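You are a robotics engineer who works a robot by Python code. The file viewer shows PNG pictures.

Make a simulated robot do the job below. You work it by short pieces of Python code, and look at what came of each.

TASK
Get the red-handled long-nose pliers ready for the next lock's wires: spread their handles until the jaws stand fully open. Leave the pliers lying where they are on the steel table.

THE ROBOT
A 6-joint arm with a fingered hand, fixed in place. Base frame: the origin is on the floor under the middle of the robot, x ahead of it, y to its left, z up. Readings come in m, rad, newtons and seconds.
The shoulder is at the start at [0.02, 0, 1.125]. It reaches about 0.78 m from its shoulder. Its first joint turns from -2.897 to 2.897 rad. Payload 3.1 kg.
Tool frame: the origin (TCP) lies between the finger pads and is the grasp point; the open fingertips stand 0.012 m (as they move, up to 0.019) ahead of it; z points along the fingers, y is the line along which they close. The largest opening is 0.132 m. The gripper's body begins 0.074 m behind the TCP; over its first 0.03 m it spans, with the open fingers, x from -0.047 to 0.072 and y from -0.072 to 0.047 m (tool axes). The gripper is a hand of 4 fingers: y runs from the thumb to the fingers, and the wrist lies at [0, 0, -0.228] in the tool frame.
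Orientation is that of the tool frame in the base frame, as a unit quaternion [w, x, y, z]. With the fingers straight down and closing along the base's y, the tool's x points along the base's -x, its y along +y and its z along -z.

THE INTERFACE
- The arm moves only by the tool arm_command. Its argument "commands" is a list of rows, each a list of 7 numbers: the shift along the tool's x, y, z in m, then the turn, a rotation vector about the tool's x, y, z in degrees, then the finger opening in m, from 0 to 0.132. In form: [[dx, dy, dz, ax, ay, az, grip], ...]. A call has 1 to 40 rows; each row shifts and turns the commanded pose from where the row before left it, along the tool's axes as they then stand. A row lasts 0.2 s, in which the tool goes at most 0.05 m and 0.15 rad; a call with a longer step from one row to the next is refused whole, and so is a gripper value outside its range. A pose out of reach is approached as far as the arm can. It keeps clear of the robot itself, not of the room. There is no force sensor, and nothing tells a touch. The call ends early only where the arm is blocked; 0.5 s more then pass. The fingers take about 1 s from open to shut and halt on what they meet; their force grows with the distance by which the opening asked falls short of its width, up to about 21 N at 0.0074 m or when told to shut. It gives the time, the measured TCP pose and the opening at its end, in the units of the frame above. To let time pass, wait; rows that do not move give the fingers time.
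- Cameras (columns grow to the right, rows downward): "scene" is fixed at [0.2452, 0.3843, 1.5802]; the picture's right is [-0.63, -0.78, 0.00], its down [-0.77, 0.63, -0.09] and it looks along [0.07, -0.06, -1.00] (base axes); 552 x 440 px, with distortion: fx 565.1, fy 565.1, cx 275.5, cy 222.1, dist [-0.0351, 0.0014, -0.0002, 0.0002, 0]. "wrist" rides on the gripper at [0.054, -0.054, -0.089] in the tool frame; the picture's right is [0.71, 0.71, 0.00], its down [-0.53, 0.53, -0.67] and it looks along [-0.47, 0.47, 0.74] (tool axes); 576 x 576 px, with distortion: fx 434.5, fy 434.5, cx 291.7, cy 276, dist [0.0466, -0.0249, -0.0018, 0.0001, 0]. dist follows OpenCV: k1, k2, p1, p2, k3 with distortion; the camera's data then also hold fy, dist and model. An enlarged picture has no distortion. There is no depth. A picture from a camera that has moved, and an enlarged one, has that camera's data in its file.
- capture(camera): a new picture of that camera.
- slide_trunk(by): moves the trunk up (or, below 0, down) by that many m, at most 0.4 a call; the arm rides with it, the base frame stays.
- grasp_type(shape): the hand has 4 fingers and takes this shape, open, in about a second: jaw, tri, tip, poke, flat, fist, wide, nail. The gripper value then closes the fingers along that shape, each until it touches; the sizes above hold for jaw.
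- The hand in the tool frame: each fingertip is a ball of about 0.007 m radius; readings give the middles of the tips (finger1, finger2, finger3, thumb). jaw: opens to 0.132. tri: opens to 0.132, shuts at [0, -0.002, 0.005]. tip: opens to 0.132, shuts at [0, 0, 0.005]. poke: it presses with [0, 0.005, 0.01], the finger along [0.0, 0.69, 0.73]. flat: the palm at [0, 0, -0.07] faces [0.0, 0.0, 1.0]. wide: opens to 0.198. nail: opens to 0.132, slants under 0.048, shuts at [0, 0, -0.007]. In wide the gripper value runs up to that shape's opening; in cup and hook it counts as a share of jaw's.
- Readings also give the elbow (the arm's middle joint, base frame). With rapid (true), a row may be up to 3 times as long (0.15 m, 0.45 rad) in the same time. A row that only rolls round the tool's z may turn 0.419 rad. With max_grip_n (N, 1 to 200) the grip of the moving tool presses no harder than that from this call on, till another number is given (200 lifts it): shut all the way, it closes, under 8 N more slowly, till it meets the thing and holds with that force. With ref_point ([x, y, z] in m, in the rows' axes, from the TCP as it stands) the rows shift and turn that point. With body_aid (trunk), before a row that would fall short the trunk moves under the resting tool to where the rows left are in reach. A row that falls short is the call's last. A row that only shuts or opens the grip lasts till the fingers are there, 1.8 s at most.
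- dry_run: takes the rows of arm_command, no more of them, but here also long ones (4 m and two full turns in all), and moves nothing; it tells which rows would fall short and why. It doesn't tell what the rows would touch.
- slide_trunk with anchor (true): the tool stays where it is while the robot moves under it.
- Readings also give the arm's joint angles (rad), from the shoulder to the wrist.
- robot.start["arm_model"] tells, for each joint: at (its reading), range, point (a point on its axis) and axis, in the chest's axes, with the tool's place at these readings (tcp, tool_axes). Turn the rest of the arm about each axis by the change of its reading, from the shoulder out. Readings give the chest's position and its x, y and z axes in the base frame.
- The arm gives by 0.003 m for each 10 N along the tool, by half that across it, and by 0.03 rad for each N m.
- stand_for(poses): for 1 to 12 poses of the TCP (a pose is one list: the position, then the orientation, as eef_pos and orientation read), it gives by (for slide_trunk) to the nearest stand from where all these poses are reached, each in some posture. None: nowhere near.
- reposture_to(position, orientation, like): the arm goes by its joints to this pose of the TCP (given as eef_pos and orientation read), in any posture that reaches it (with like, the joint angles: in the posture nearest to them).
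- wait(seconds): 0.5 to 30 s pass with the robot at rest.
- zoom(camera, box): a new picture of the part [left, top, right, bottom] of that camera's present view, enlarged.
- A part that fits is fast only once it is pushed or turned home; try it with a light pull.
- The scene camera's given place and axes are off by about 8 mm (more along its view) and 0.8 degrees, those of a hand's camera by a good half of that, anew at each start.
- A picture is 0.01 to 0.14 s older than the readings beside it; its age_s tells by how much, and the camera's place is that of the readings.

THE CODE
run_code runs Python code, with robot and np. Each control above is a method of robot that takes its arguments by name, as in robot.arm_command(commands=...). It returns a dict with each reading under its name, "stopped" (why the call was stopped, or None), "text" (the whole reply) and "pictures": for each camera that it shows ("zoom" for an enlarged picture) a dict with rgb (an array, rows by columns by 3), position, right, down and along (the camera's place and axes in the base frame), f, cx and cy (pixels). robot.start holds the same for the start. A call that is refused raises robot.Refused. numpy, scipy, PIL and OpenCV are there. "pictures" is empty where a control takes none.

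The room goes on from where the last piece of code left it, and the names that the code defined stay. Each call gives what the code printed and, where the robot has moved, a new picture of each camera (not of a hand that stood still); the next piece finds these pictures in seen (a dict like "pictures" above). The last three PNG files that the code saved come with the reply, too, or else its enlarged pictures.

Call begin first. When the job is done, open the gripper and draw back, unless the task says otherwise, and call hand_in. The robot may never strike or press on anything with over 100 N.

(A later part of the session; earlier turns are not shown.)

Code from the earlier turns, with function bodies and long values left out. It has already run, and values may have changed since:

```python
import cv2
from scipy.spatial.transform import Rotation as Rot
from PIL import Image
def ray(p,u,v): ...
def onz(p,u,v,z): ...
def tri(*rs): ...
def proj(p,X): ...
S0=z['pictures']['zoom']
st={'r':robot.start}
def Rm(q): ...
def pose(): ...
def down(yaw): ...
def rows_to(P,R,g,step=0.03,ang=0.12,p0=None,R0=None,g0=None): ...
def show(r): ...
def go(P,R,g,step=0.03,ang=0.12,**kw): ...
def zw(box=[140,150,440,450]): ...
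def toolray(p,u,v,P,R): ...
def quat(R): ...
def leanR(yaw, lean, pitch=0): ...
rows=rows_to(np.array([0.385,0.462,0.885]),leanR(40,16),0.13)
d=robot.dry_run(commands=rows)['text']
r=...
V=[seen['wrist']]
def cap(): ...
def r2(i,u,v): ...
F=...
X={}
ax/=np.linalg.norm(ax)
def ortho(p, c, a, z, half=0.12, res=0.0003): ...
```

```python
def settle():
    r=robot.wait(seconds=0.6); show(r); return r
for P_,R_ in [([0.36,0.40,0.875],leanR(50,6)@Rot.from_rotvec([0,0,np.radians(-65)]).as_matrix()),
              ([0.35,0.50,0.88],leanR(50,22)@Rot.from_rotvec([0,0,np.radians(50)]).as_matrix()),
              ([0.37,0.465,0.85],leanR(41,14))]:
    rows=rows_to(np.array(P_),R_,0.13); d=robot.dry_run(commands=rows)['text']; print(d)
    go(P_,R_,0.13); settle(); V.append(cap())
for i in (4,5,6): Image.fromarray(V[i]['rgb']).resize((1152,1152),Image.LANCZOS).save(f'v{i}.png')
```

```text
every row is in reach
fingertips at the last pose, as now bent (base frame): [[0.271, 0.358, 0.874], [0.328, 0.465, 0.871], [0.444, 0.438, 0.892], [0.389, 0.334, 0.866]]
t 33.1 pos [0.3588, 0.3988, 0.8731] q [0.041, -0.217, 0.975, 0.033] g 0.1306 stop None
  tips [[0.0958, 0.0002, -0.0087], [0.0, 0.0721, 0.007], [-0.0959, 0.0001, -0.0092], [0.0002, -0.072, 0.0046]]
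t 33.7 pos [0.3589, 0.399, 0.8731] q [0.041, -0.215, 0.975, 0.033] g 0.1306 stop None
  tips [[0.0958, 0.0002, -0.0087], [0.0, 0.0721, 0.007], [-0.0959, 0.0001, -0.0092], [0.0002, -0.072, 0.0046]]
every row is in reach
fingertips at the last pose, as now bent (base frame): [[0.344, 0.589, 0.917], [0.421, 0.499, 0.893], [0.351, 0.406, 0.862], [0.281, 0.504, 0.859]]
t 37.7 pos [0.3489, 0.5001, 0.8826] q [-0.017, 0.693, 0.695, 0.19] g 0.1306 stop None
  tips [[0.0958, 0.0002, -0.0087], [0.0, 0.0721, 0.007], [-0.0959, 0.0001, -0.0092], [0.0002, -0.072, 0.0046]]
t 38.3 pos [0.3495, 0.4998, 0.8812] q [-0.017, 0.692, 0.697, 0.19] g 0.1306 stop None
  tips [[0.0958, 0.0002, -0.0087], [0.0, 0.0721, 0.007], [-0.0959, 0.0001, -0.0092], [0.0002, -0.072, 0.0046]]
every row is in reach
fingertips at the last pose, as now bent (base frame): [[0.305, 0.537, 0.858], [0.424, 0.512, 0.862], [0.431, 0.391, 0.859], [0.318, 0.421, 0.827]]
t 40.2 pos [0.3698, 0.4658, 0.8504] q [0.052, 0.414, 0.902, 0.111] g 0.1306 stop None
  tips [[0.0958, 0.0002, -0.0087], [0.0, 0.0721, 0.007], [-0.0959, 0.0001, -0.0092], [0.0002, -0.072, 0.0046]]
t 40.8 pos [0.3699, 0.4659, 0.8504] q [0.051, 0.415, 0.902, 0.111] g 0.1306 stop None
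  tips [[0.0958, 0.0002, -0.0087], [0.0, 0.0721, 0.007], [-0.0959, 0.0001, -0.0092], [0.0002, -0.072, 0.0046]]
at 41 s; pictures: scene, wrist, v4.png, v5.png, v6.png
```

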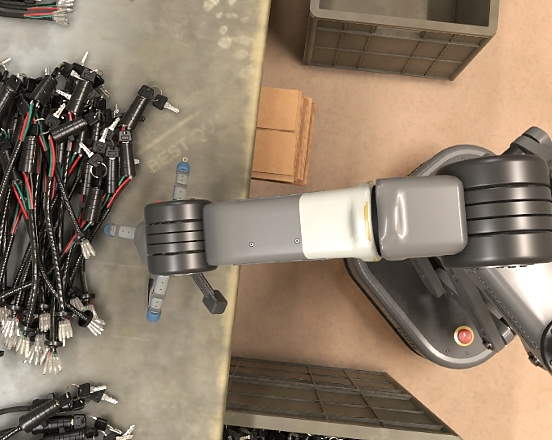

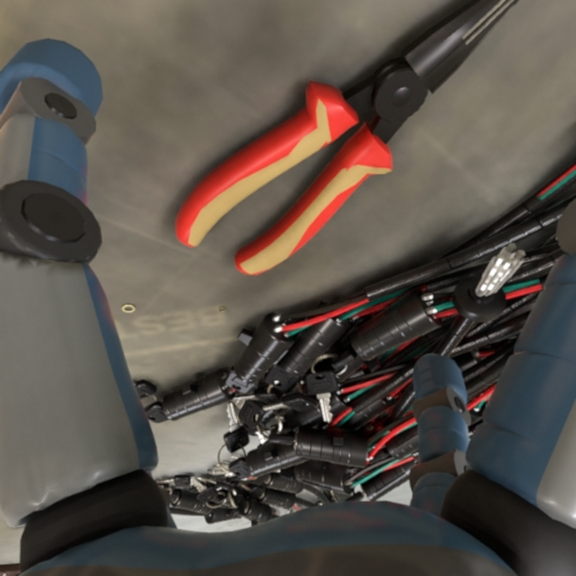

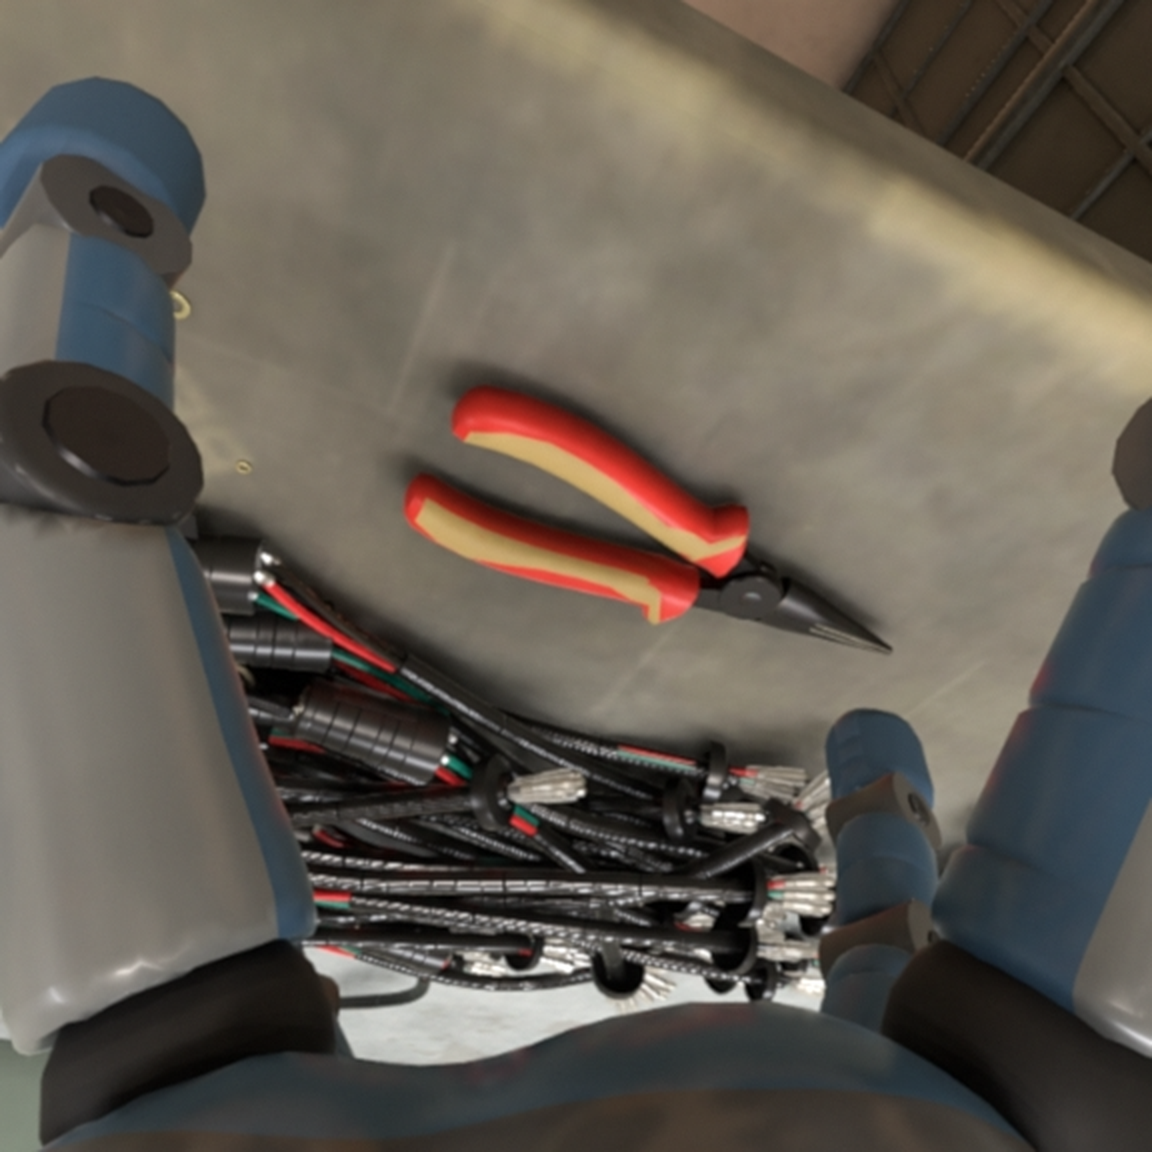

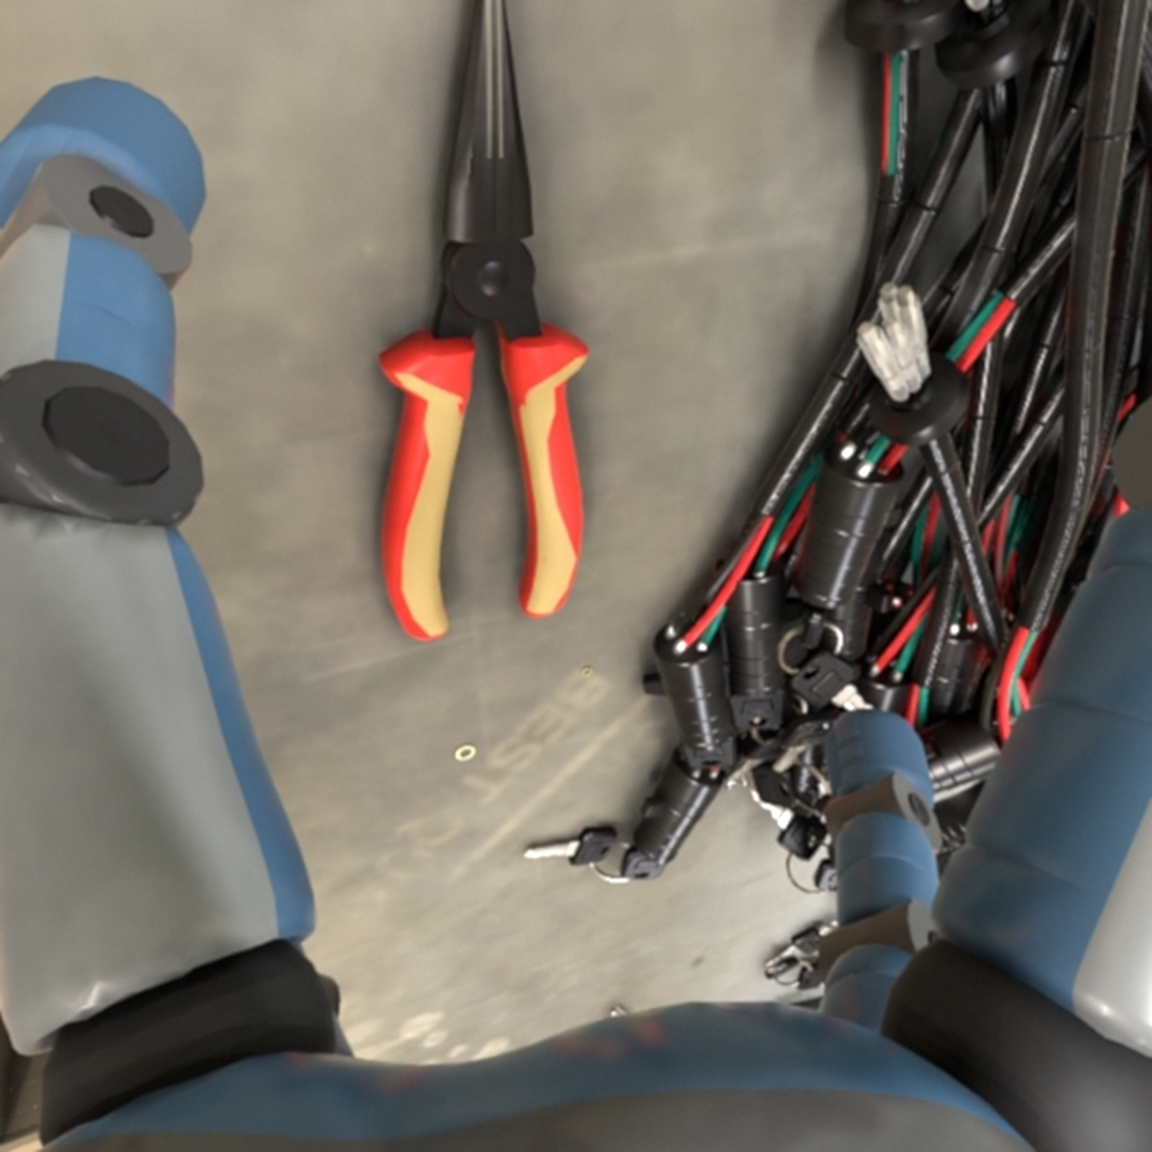

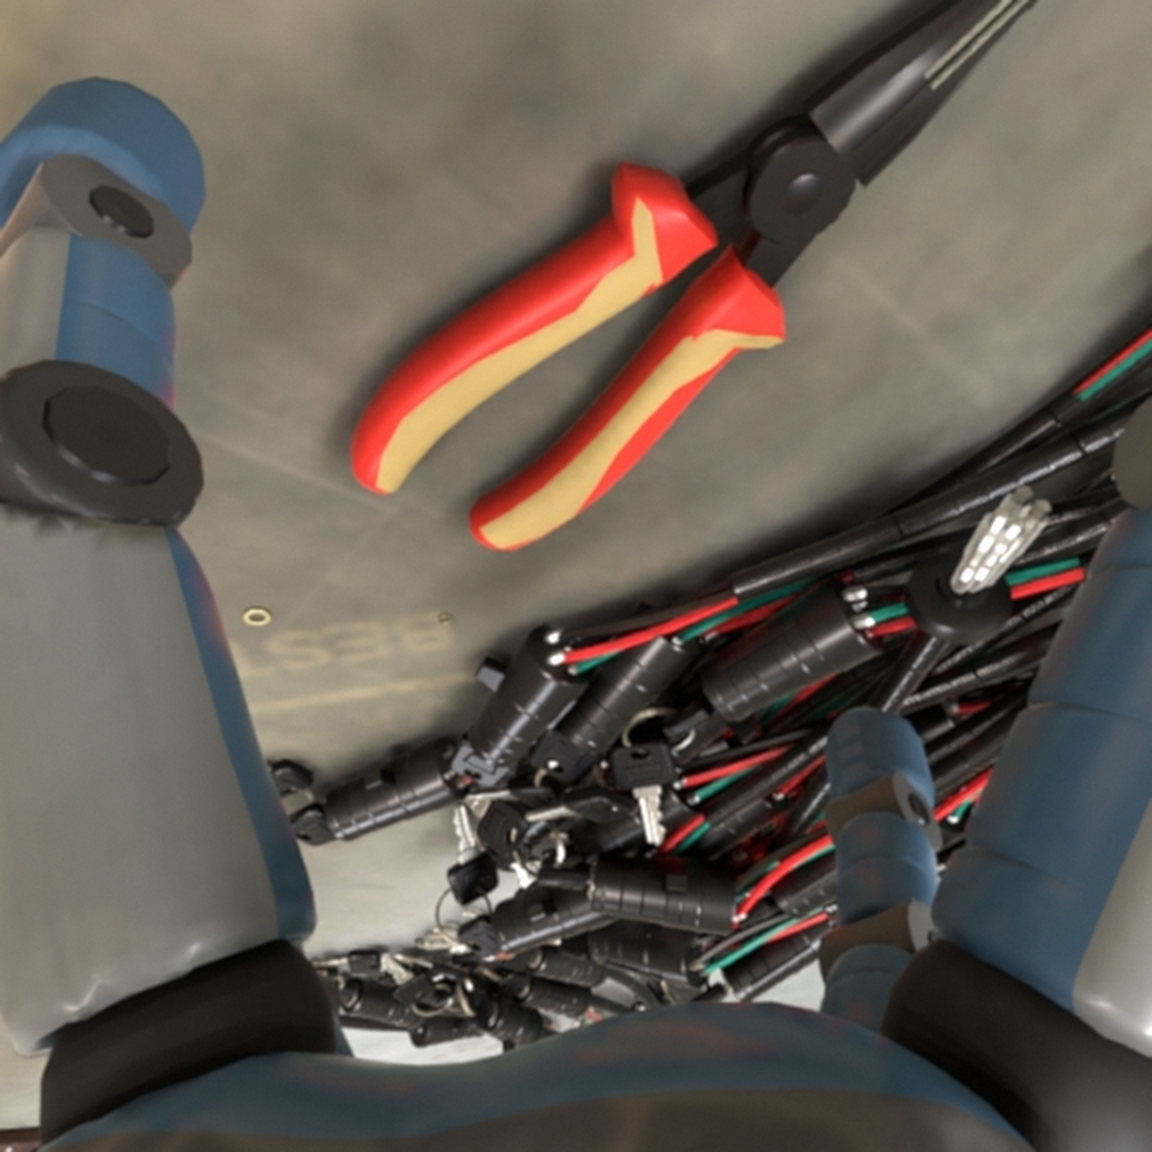

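```python
from scipy.optimize import least_squares
V.append(robot.start['pictures']['wrist'])
obs=dict(
 washer={1:(322,646),2:(269,565),3:(335,657),4:(177,305),5:(465,752),6:(257,617),7:(505.5,707.5)},
 speck={1:(465,650),2:(406,631),3:(493,656),4:(243,466),5:(587,671),6:(445,617)},
 pivot={1:(706,360),2:(840,459),3:(797,329),4:(755,595),5:(492,279),6:(802,190)},
 tip={1:(901,197),2:(1048,402),3:(1041,128),4:(891,650)},
 yn={1:(422,556),2:(480,518),3:(454,560),4:(466,441),5:(436,635),6:(385,490)},
 yf={1:(497,592),2:(511,586),3:(533,594),4:(421,510),5:(540,613),6:(487,537)},
 gf={1:(705,460),2:(777,540),3:(781,444),4:(654,622),5:(586,357),6:(781,342)},
 gn={1:(595,374),2:(759,424),3:(666,347),4:(741,539),5:(383,373),6:(637,198)},
 key={1:(277,752),3:(283,770),5:(526,853)},
 wire={1:(553,686),2:(478,701),3:(591,693),4:(262,577),5:(681,646),6:(557,659)},
)
def fix(p,c):
    C=np.stack([p['right'],p['down'],p['along']],1); q=dict(p)
    q['position']=p['position']+C@c[:3]; C2=C@Rot.from_rotvec(c[3:6]).as_matrix()
    q['right'],q['down'],q['along']=C2.T; return q
names=list(obs)
x0=np.concatenate([np.zeros(6)]+[tri(*[r2(i,*uv) for i,uv in obs[k].items()])[0] for k in names])
def res(x):
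    out=[x[:3]/0.004,x[3:6]/0.008]; Vs={i:fix(V[i],x[:6]) for i in range(1,8)}
    for j,k in enumerate(names):
        for i,uv in obs[k].items(): out.append((proj(Vs[i],x[6+3*j:9+3*j])[0]-(np.array(uv)/2-0.25))/1.0)
    return np.concatenate(out)
s=least_squares(res,x0,loss='soft_l1',x_scale=0.01); cal=s.x[:6]
print(cal,np.sqrt(np.mean(res(x0)[6:]**2)),np.sqrt(np.mean(s.fun[6:]**2)))
X={k:s.x[6+3*j:9+3*j] for j,k in enumerate(names)}
for k in X: print(k,X[k])
mid=(X['yn']+X['yf'])/2
ax=X['tip']-mid;ax[2]=0;ax/=np.linalg.norm(ax);print(ax,np.degrees(np.arctan2(ax[1],ax[0])))
Image.fromarray(np.hstack([ortho(fix(V[5],cal),X['pivot'],ax,0.794),ortho(fix(V[6],cal),X['pivot'],ax,0.794)])).save('o.png')
```

```text
[-0.0009 -0.0001 -0.0081  0.011  -0.0042  0.009 ] 1.9484483408248232 1.0396803224559241
washer [0.458  0.383  0.7835]
speck [0.4748 0.4295 0.7826]
pivot [0.354  0.5137 0.7945]
tip [0.3196 0.5564 0.7917]
yn [0.4045 0.4298 0.7983]
yf [0.4277 0.4479 0.7967]
gf [0.3843 0.5127 0.7973]
gn [0.3496 0.4848 0.7976]
key [0.5221 0.3445 0.7834]
wire [0.4853 0.4586 0.7965]
[-0.6345  0.773   0.    ] 129.37945292552706
at 41 s; pictures: o.png
```

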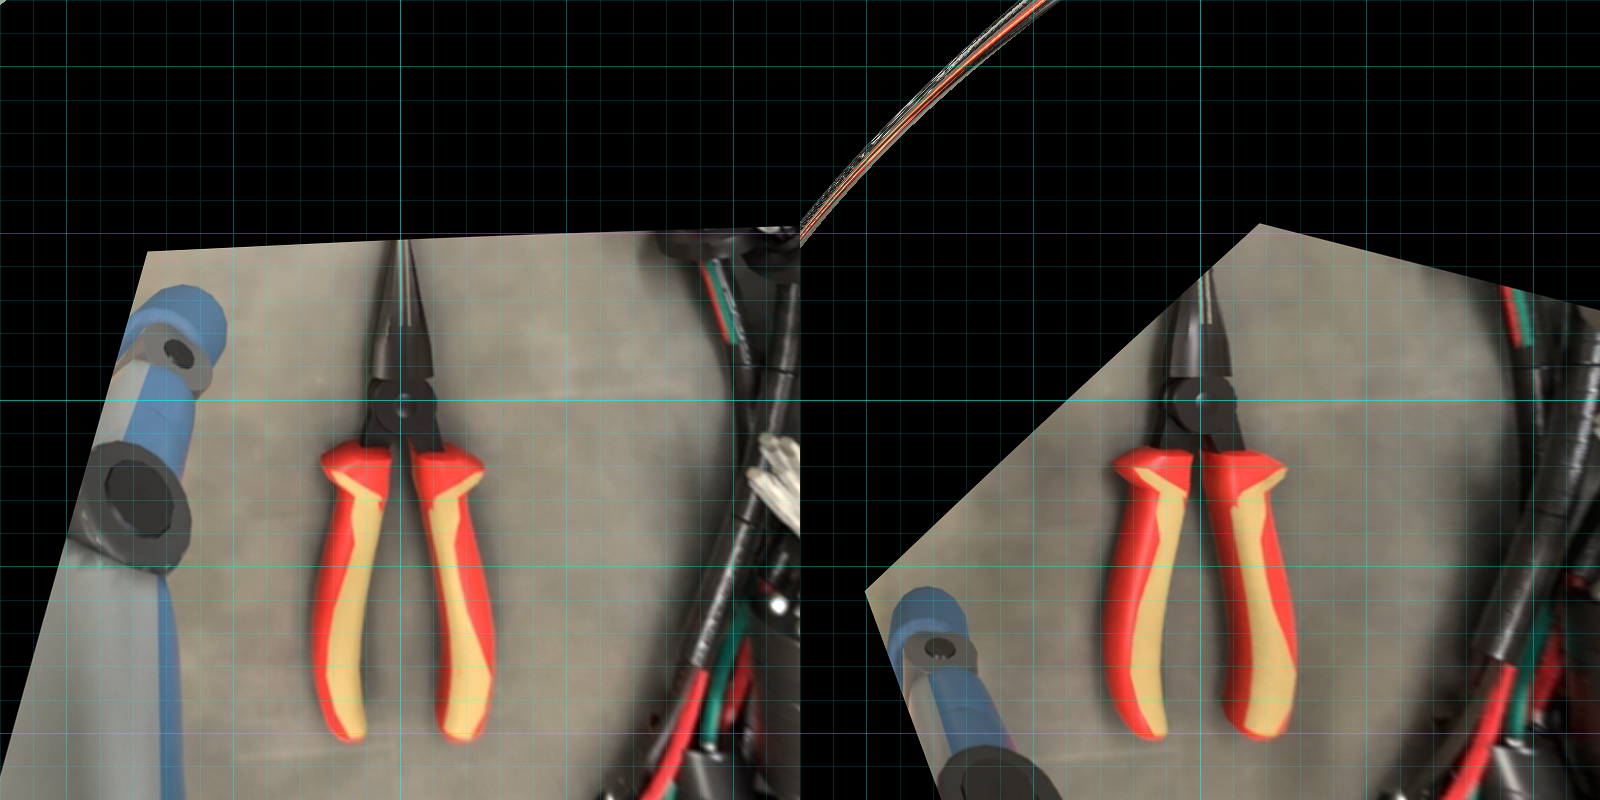

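```python
def tipsw(r=None):
    r=r or st['r']; return np.array(r['eef_pos'])+np.array(r['fingertips'])@Rm(r['orientation']).T
for g in [0.06,0.03,0.0,0.0,0.004,0.008,0.012,0.016,0.02,0.025,0.03,0.04,0.05,0.06,0.07]:
    r=robot.arm_command(commands=[[0,0,0,0,0,0,g]]); st['r']=r
    r2_=robot.wait(seconds=0.5)
    print(g,r['time_s'],r['grip_width'],r['fingertips'][1],r['fingertips'][3],'|',r2_['grip_width'],r2_['fingertips'][1],r2_['fingertips'][3],r2_['fingertips'][0])
show(r2_)
```

```text
0.06 42.9 0.0583 [-0.0001, 0.036, 0.0053] [-0.0003, -0.0373, 0.0068] | 0.0588 [-0.0001, 0.036, 0.0053] [-0.0003, -0.0373, 0.0068] [0.0973, -0.0002, -0.0106]
0.03 44.6 0.0286 [-0.0007, 0.0166, 0.0029] [-0.0001, -0.0197, 0.0047] | 0.0298 [0.0004, 0.0207, 0.0053] [0.0, -0.0221, 0.0061] [0.0955, 0.0, -0.0089]
0.0 46.6 0.0001 [0.0001, 0.0044, 0.0052] [-0.0005, -0.0028, 0.0048] | 0.0001 [0.0001, 0.0044, 0.0052] [-0.0001, -0.0021, 0.0042] [0.0878, 0.0003, -0.0023]
0.0 47.7 0.0001 [0.0001, 0.0044, 0.0052] [-0.0001, -0.0021, 0.0042] | 0.0001 [0.0001, 0.0044, 0.0052] [-0.0001, -0.0021, 0.0042] [0.0773, -0.0003, 0.0038]
0.004 49.4 0.0036 [-0.0007, 0.0079, 0.0043] [0.0002, -0.0083, 0.005] | 0.0037 [-0.0007, 0.0079, 0.0043] [0.0002, -0.0083, 0.005] [0.0926, -0.0001, -0.0055]
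0.008 50.4 0.0074 [0.0004, 0.0103, 0.0052] [-0.0002, -0.0099, 0.0051] | 0.0077 [0.0004, 0.0103, 0.0052] [0.0007, -0.0114, 0.0051] [0.0918, 0.0002, -0.0062]
0.012 51.5 0.0116 [0.0002, 0.0122, 0.0053] [0.0003, -0.0127, 0.0048] | 0.0115 [0.0002, 0.0122, 0.0053] [0.0003, -0.0127, 0.0048] [0.0918, 0.0002, -0.0062]
0.016 52.6 0.0156 [0.0, 0.0145, 0.0051] [0.0002, -0.0144, 0.005] | 0.0159 [0.0, 0.0145, 0.0051] [0.0002, -0.0144, 0.005] [0.0918, 0.0002, -0.0062]
0.02 53.7 0.0199 [0.0003, 0.0159, 0.0055] [-0.0004, -0.016, 0.0046] | 0.02 [0.0003, 0.0159, 0.0055] [0.0004, -0.0167, 0.0051] [0.0918, 0.0002, -0.0062]
0.025 54.9 0.025 [0.0006, 0.0184, 0.0059] [0.0001, -0.0192, 0.0053] | 0.025 [0.0006, 0.0184, 0.0059] [0.0001, -0.0192, 0.0053] [0.0918, 0.0002, -0.0062]
0.03 55.9 0.0295 [0.0002, 0.021, 0.0048] [-0.0005, -0.0214, 0.0053] | 0.0296 [0.0002, 0.021, 0.0048] [-0.0005, -0.0214, 0.0053] [0.0918, 0.0002, -0.0062]
0.04 57.1 0.0397 [-0.0007, 0.0254, 0.0052] [-0.0004, -0.026, 0.0052] | 0.0397 [-0.0002, 0.0271, 0.0051] [-0.0002, -0.0271, 0.0051] [0.0918, 0.0002, -0.0062]
0.05 58.2 0.049 [0.0004, 0.0307, 0.0046] [-0.0002, -0.0312, 0.005] | 0.0495 [0.0001, 0.0329, 0.0047] [-0.0002, -0.0312, 0.005] [0.0918, 0.0002, -0.0062]
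0.06 59.3 0.0595 [-0.0002, 0.0361, 0.0051] [0.0002, -0.0366, 0.0048] | 0.0595 [0.0001, 0.0367, 0.0053] [0.0002, -0.0366, 0.0048] [0.0903, 0.0005, -0.004]
0.07 60.5 0.0689 [0.0, 0.041, 0.0048] [0.0003, -0.0406, 0.0057] | 0.0693 [0.0, 0.041, 0.0048] [0.0003, -0.0406, 0.0057] [0.0903, 0.0005, -0.004]
t 61.0 pos [0.3699, 0.4659, 0.8504] q [0.051, 0.415, 0.902, 0.111] g 0.0693 stop None
  tips [[0.0903, 0.0005, -0.004], [0.0, 0.041, 0.0048], [-0.0959, 0.0001, -0.0089], [0.0003, -0.0406, 0.0057]]
at 61 s; pictures: scene, wrist
```

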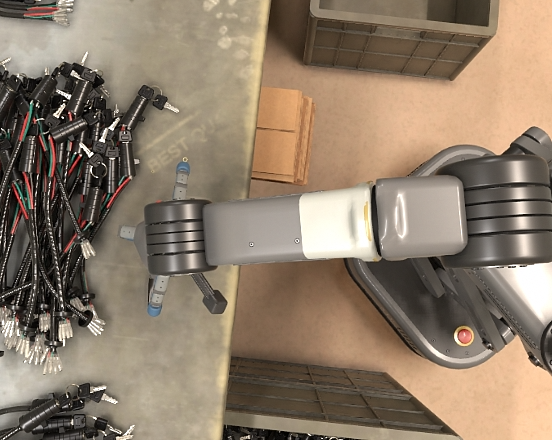

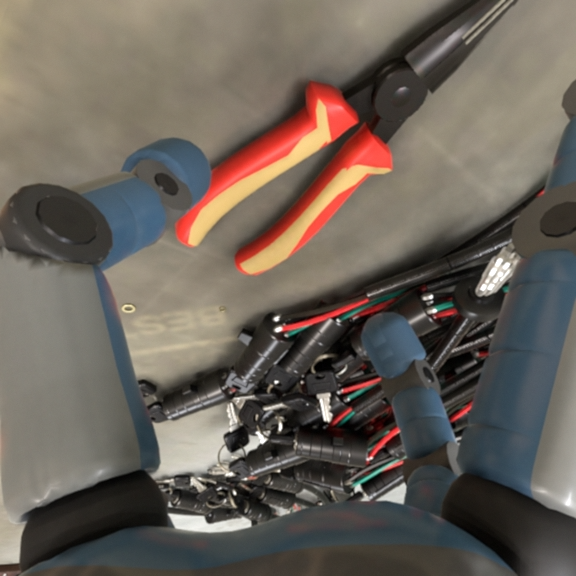

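```python
piv=X['pivot'].copy(); nn=np.array([ax[1],-ax[0],0]); yaw=np.degrees(np.arctan2(nn[1],nn[0])); print(yaw)
TZ=0.783
def loc(Pw): 
    d=np.atleast_2d(Pw)-piv; return np.round(1000*np.stack([d@ax,d@nn,np.atleast_2d(Pw)[:,2]-TZ],1),1)
def W(a,n,h): return np.array([piv[0],piv[1],TZ])+ax*a+nn*n+np.array([0,0,h])
def place(a,n,h,R,g,step=0.02,**kw):
    # puts the point between the pinch tips' middles at (a,n,h)
    P=W(a,n,h)-R@np.array([0,0,0.005]); rows=rows_to(P,R,g,step)
    r=robot.arm_command(commands=rows,**kw); st['r']=r
    s_=r['stopped']; r=robot.wait(seconds=0.5); st['r']=r; rep(s_); return r
def rep(s_=None):
    r=st['r']; R=Rm(r['orientation']); t=loc(tipsw())
    print('t',r['time_s'],'stop',s_,'g',r['grip_width'],'mid',loc(np.array(r['eef_pos'])+R@[0,0,0.005])[0],'lean',round(np.degrees(np.arcsin(R[:,2]@nn)),1),'pitch',round(np.degrees(np.arcsin(R[:,2]@ax)),1),'elb',r['joint angles'][3],'chest',r['chest position'][2])
    print('    far',t[1],'near',t[3],'f1',t[0],'f3',t[2],' tool',r['fingertips'][1],r['fingertips'][3])
def overlay(p,c=None,scale=2):
    q=fix(p,cal if c is None else c); im=cv2.resize(p['rgb'],None,fx=scale,fy=scale,interpolation=cv2.INTER_CUBIC)
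    for t in tipsw():
        dz=(t-q['position'])@q['along']
        if dz>0.02:
            uv=proj(q,t)[0]; cv2.circle(im,(int((uv[0]+.5)*scale),int((uv[1]+.5)*scale)),int(scale*q['f']*0.007/dz),(255,255,0),1)
    return im
R1=leanR(yaw,13,3)
print(robot.dry_run(commands=rows_to(W(-0.078,0,0.012)-R1@[0,0,0.005],R1,0.002))['text'])
place(-0.078,0,0.045,R1,0.03)
p=cap(); a_=overlay(p); b_=overlay(p,np.zeros(6))
Image.fromarray(np.hstack([a_[300:800,300:850],b_[300:800,300:850]])).save('a.png')
r=robot.arm_command(commands=[[0,0,0,0,0,0,0.001]]); st['r']=r; rep()
st['r']=robot.wait(seconds=2); rep()
Image.fromarray(overlay(cap())).save('b.png')
```

```text
39.37945292552707
every row is in reach
fingertips at the last pose, as now bent (base frame): [[0.344, 0.52, 0.808], [0.434, 0.478, 0.804], [0.463, 0.377, 0.803], [0.373, 0.428, 0.785]]
t 62.4 stop None g 0.031 mid [-77.6  -1.   44.2] lean 13.2 pitch 3.1 elb 0.661 chest 1.0379
    far [-77.8  18.4  48.5] near [-78.2 -22.7  39.2] f1 [13.7 -4.7 59.2] f3 [-171.1   -1.5   51.3]  tool [-0.0002, 0.0199, 0.0053] [-0.0006, -0.0223, 0.0049]
t 64.1 stop None g 0.0001 mid [-77.6  -1.   44.2] lean 13.2 pitch 3.1 elb 0.661 chest 1.0379
    far [-77.6   3.3  44. ] near [-78.2  -4.7  44.8] f1 [10.  -3.7 57.3] f3 [-167.    -1.9   47.1]  tool [0.0, 0.0042, 0.0062] [-0.0005, -0.0035, 0.0036]
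t 66.1 stop None g 0.0001 mid [-77.6  -1.   44.2] lean 13.2 pitch 3.1 elb 0.661 chest 1.0379
    far [-77.6   3.3  44. ] near [-78.2  -4.7  44.8] f1 [ 4.7 -2.8 51.8] f3 [-158.7   -0.4   42.4]  tool [0.0, 0.0042, 0.0062] [-0.0005, -0.0035, 0.0036]
at 66 s; pictures: scene, wrist, a.png, b.png
```

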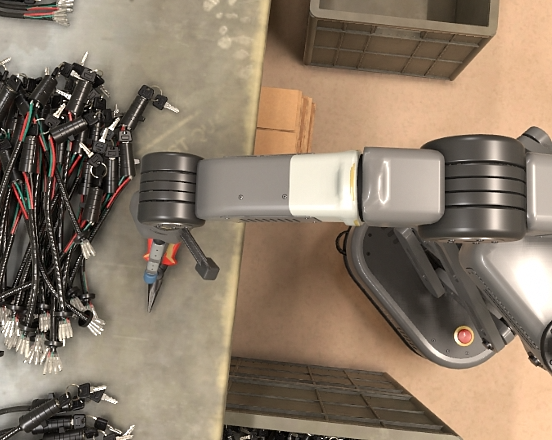

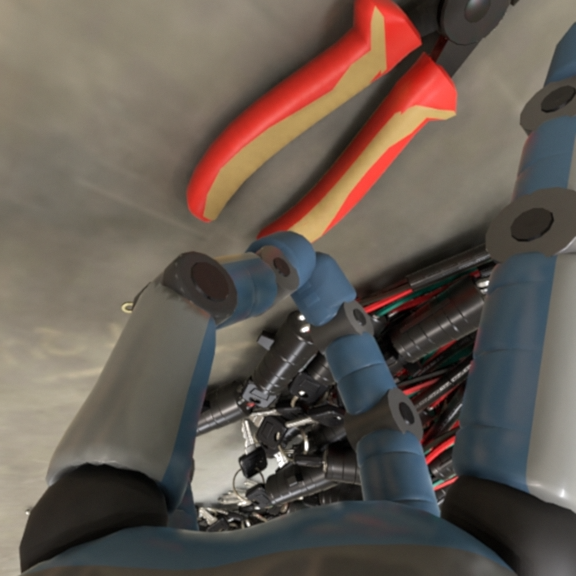

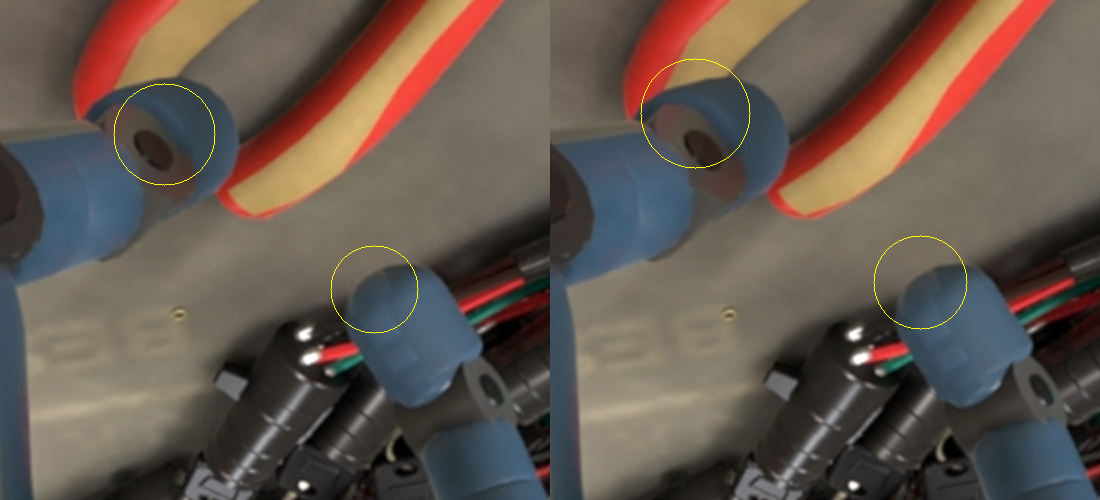

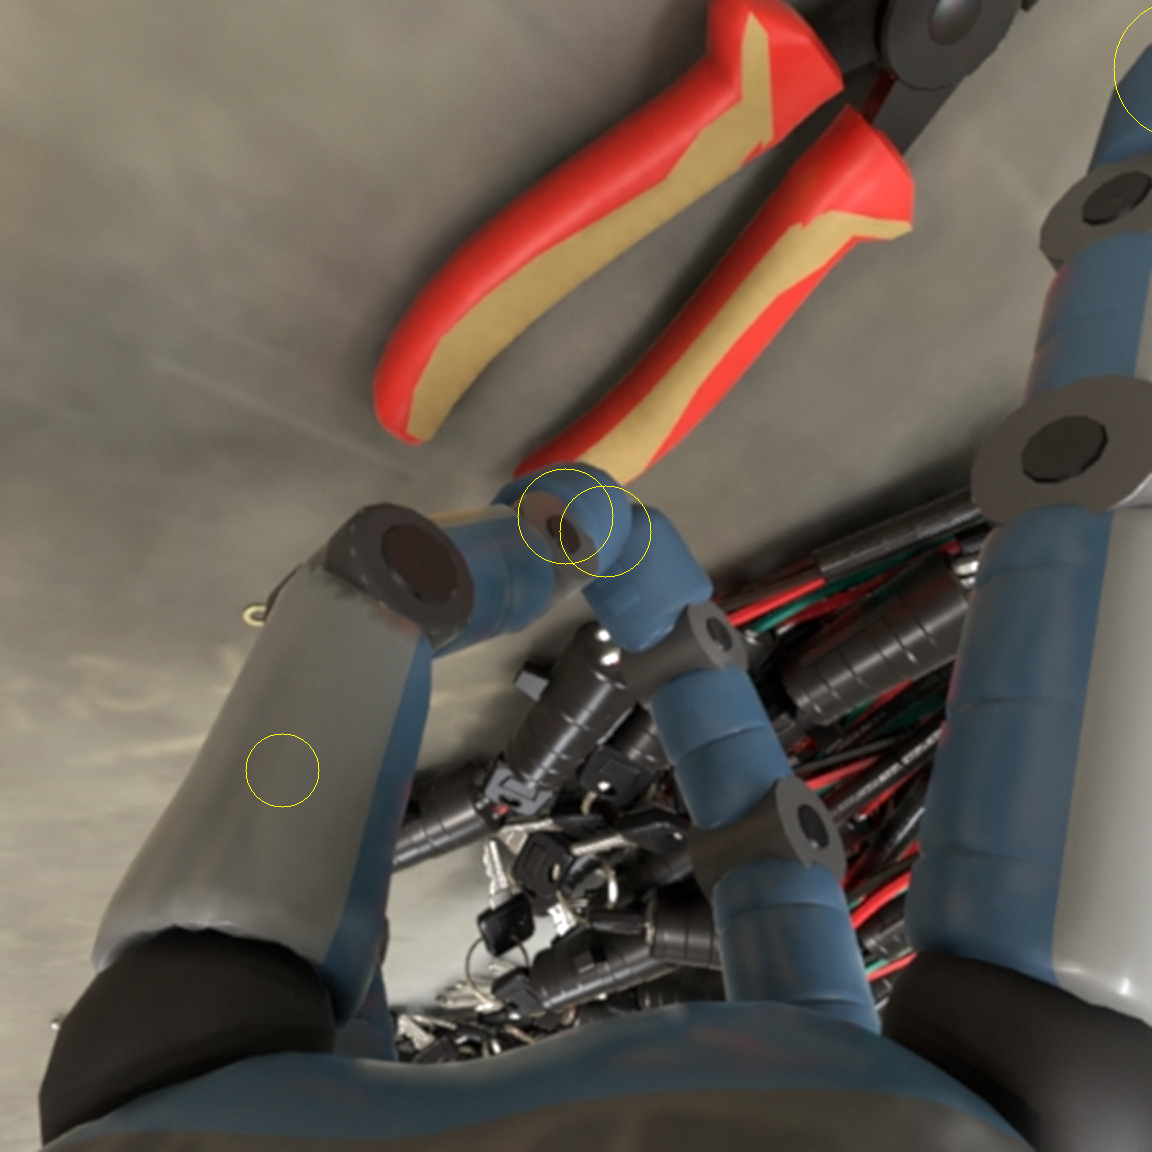

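```python
st['r']=robot.wait(seconds=2); rep()
st['r']=robot.arm_command(commands=[[0,0,0,0,0,0,0.006]]); rep()
st['r']=robot.arm_command(commands=[[0,0,0,0,0,0,0.0]],max_grip_n=3); rep()
st['r']=robot.wait(seconds=2); rep()
st['r']=robot.wait(seconds=2); rep()
```

```text
t 68.1 stop None g 0.0001 mid [-77.6  -1.   44.2] lean 13.2 pitch 3.1 elb 0.661 chest 1.0379
    far [-77.6   3.3  44. ] near [-78.2  -4.7  44.8] f1 [ 5.2 -2.3 52.3] f3 [-158.7   -0.4   42.4]  tool [0.0, 0.0042, 0.0062] [-0.0005, -0.0035, 0.0036]
t 69.2 stop None g 0.0049 mid [-77.6  -1.   44.2] lean 13.2 pitch 3.1 elb 0.661 chest 1.0379
    far [-76.9   7.3  46. ] near [-77.4  -9.9  41.4] f1 [16.3 -5.1 62. ] f3 [-173.9   -3.5   53.2]  tool [0.0007, 0.0085, 0.0052] [0.0002, -0.0093, 0.0058]
t 70.1 stop None g 0.0 mid [-77.6  -1.   44.2] lean 13.2 pitch 3.1 elb 0.661 chest 1.0379
    far [-77.3   4.3  45.8] near [-77.8  -6.4  43.2] f1 [11.9 -4.2 59.3] f3 [-170.6   -2.3   50. ]  tool [0.0003, 0.0055, 0.0047] [-0.0002, -0.0055, 0.0048]
t 72.1 stop None g 0.0 mid [-77.6  -1.   44.2] lean 13.2 pitch 3.1 elb 0.661 chest 1.0379
    far [-78.1   4.4  44.4] near [-78.2  -5.   42.9] f1 [ 9.2 -3.8 56.3] f3 [-163.8   -1.2   46.1]  tool [-0.0005, 0.0053, 0.0061] [-0.0006, -0.0042, 0.0054]
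t 74.1 stop None g 0.0 mid [-77.6  -1.   44.2] lean 13.2 pitch 3.1 elb 0.661 chest 1.0379
    far [-78.1   4.4  44.4] near [-78.2  -5.   42.9] f1 [11.  -4.5 56.9] f3 [-163.8   -1.2   46.1]  tool [-0.0005, 0.0053, 0.0061] [-0.0006, -0.0042, 0.0054]
at 74 s; pictures: scene, wrist
```

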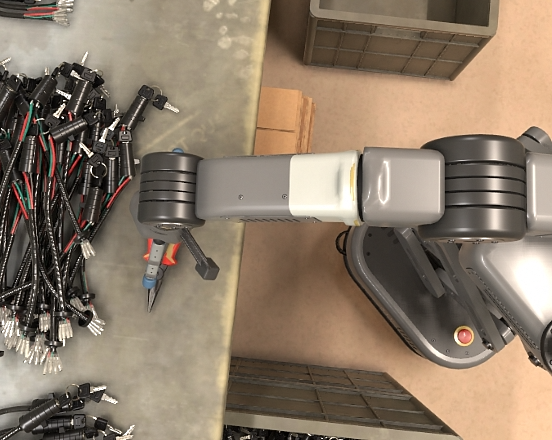

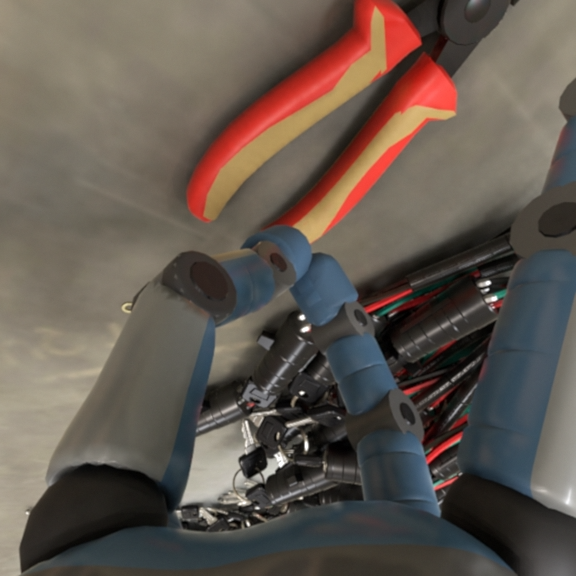

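```python
place(-0.078,-0.0005,0.022,R1,0.0,step=0.008)
def views(tag='a'):
    p=cap(); q=fix(p,cal)
    Image.fromarray(overlay(p)).save(tag+'.png')
    Image.fromarray(ortho(q,piv-ax*0.03,ax,TZ+0.013,half=0.1,res=0.00025)).save(tag+'_o.png'); return q
q=views()
```

```text
t 75.4 stop None g 0.0 mid [-79.8   0.5  22.9] lean 13.2 pitch 3.1 elb 0.658 chest 1.0379
    far [-80.2   5.9  23.1] near [-80.3  -3.5  21.6] f1 [ 8.9 -3.  35.6] f3 [-166.     0.3   24.8]  tool [-0.0005, 0.0053, 0.0061] [-0.0006, -0.0042, 0.0054]
at 75 s; pictures: scene, wrist, a.png, a_o.png
```

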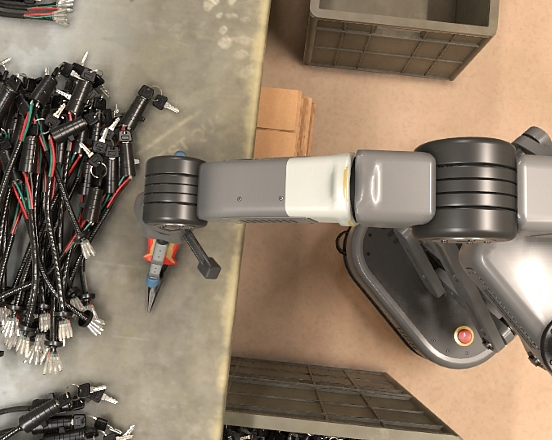

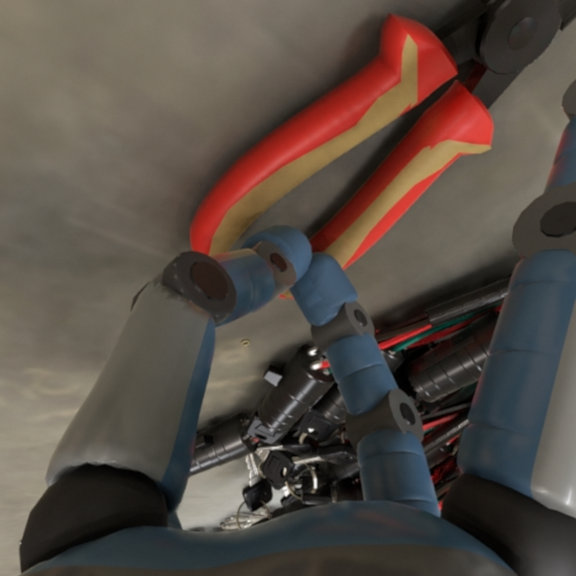

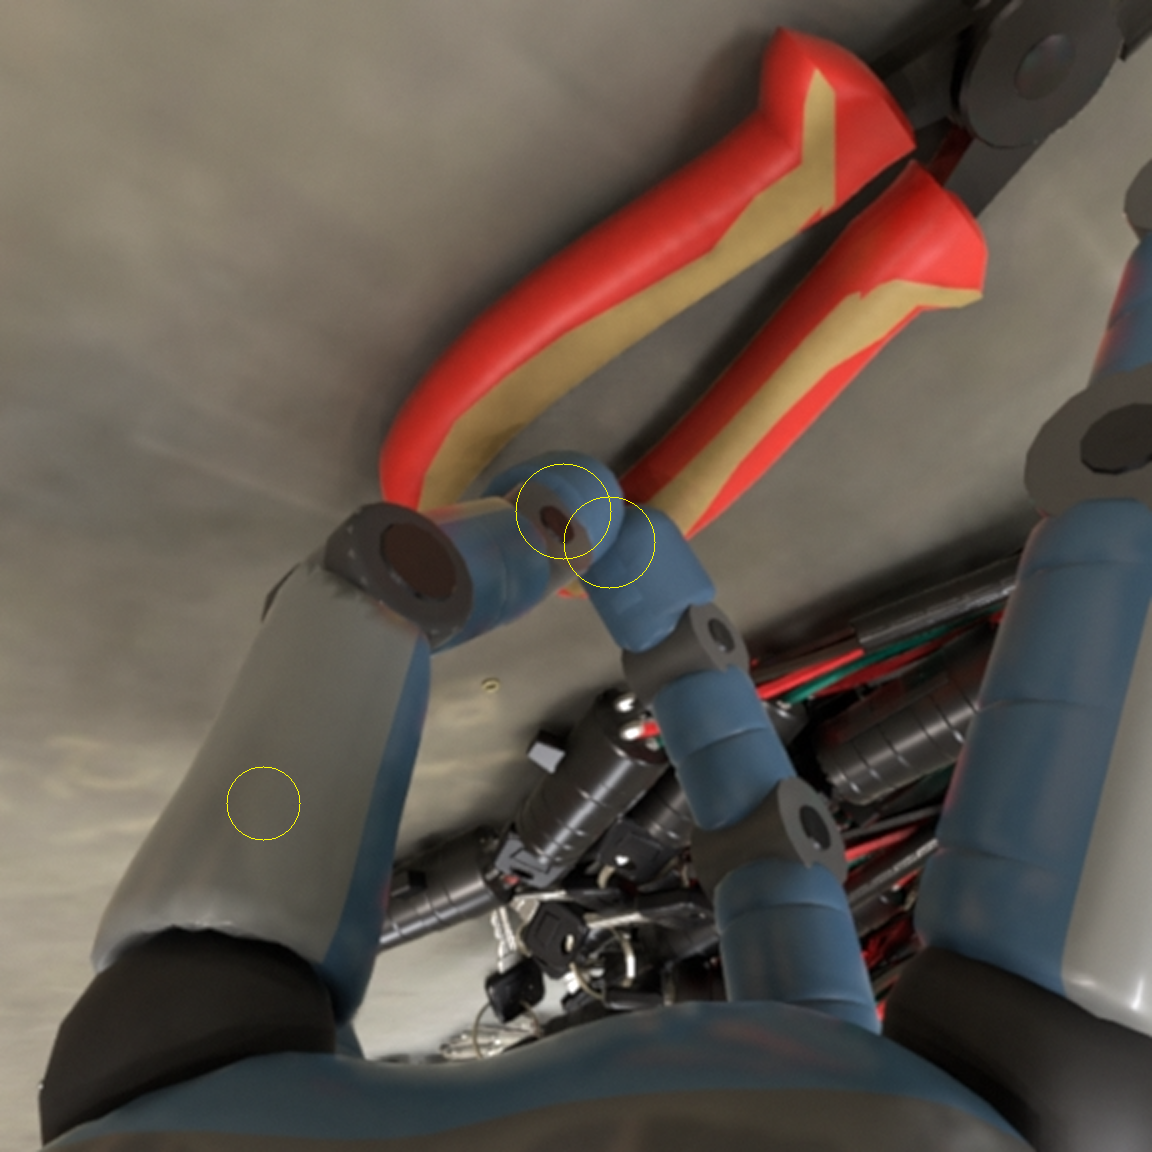

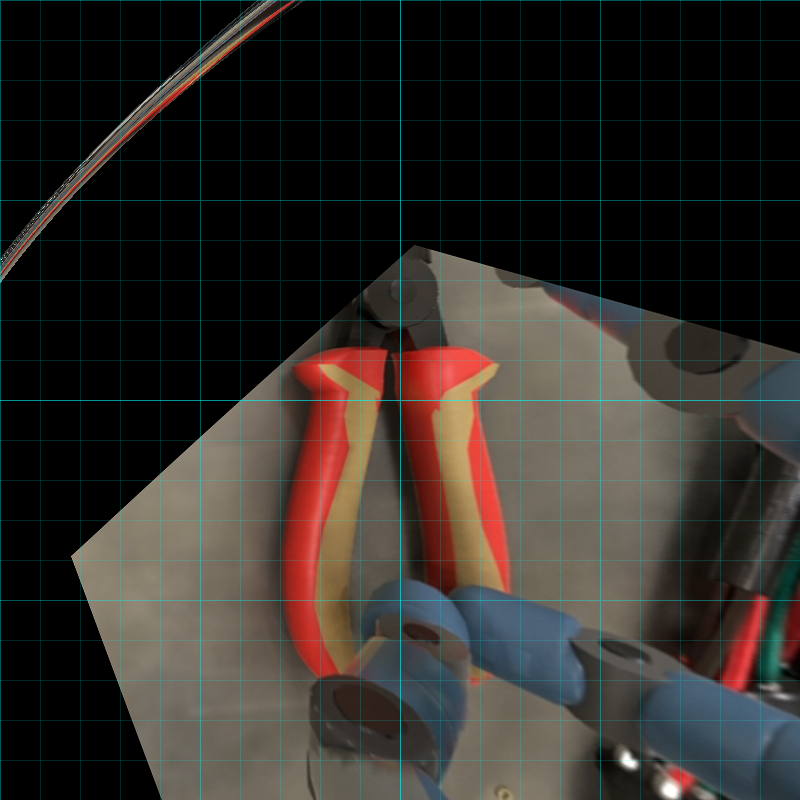

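```python
def rel(da,dn,dh,g,n=1,g0=None,**kw):
    R=Rm(st['r']['orientation']); d=R.T@(ax*da+nn*dn+np.array([0,0,dh]))/n
    rows=[[*map(float,d),0,0,0,float(g if g0 is None else g0+(g-g0)*(i+1)/n)] for i in range(n)]
    r=robot.arm_command(commands=rows,**kw); s_=r['stopped']; st['r']=robot.wait(seconds=0.5); rep(s_)
rel(0,0,-0.004,0,2); q=views('a')
rel(0,0,-0.004,0,2); q=views('b')
```

```text
t 76.6 stop None g 0.0 mid [-77.9   0.   17.3] lean 13.2 pitch 3.1 elb 0.651 chest 1.0379
    far [-78.4   5.4  17.5] near [-78.5  -4.   16. ] f1 [10.7 -3.4 30. ] f3 [-164.2   -0.2   19.2]  tool [-0.0005, 0.0053, 0.0061] [-0.0006, -0.0042, 0.0054]
t 77.9 stop None g 0.0 mid [-78.9  -0.4  13.5] lean 13.2 pitch 3.1 elb 0.653 chest 1.0379
    far [-79.4   5.   13.7] near [-79.5  -4.4  12.2] f1 [ 9.7 -3.8 26.2] f3 [-165.1   -0.6   15.4]  tool [-0.0005, 0.0053, 0.0061] [-0.0006, -0.0042, 0.0054]
at 78 s; pictures: scene, wrist, a_o.png, b.png, b_o.png
```

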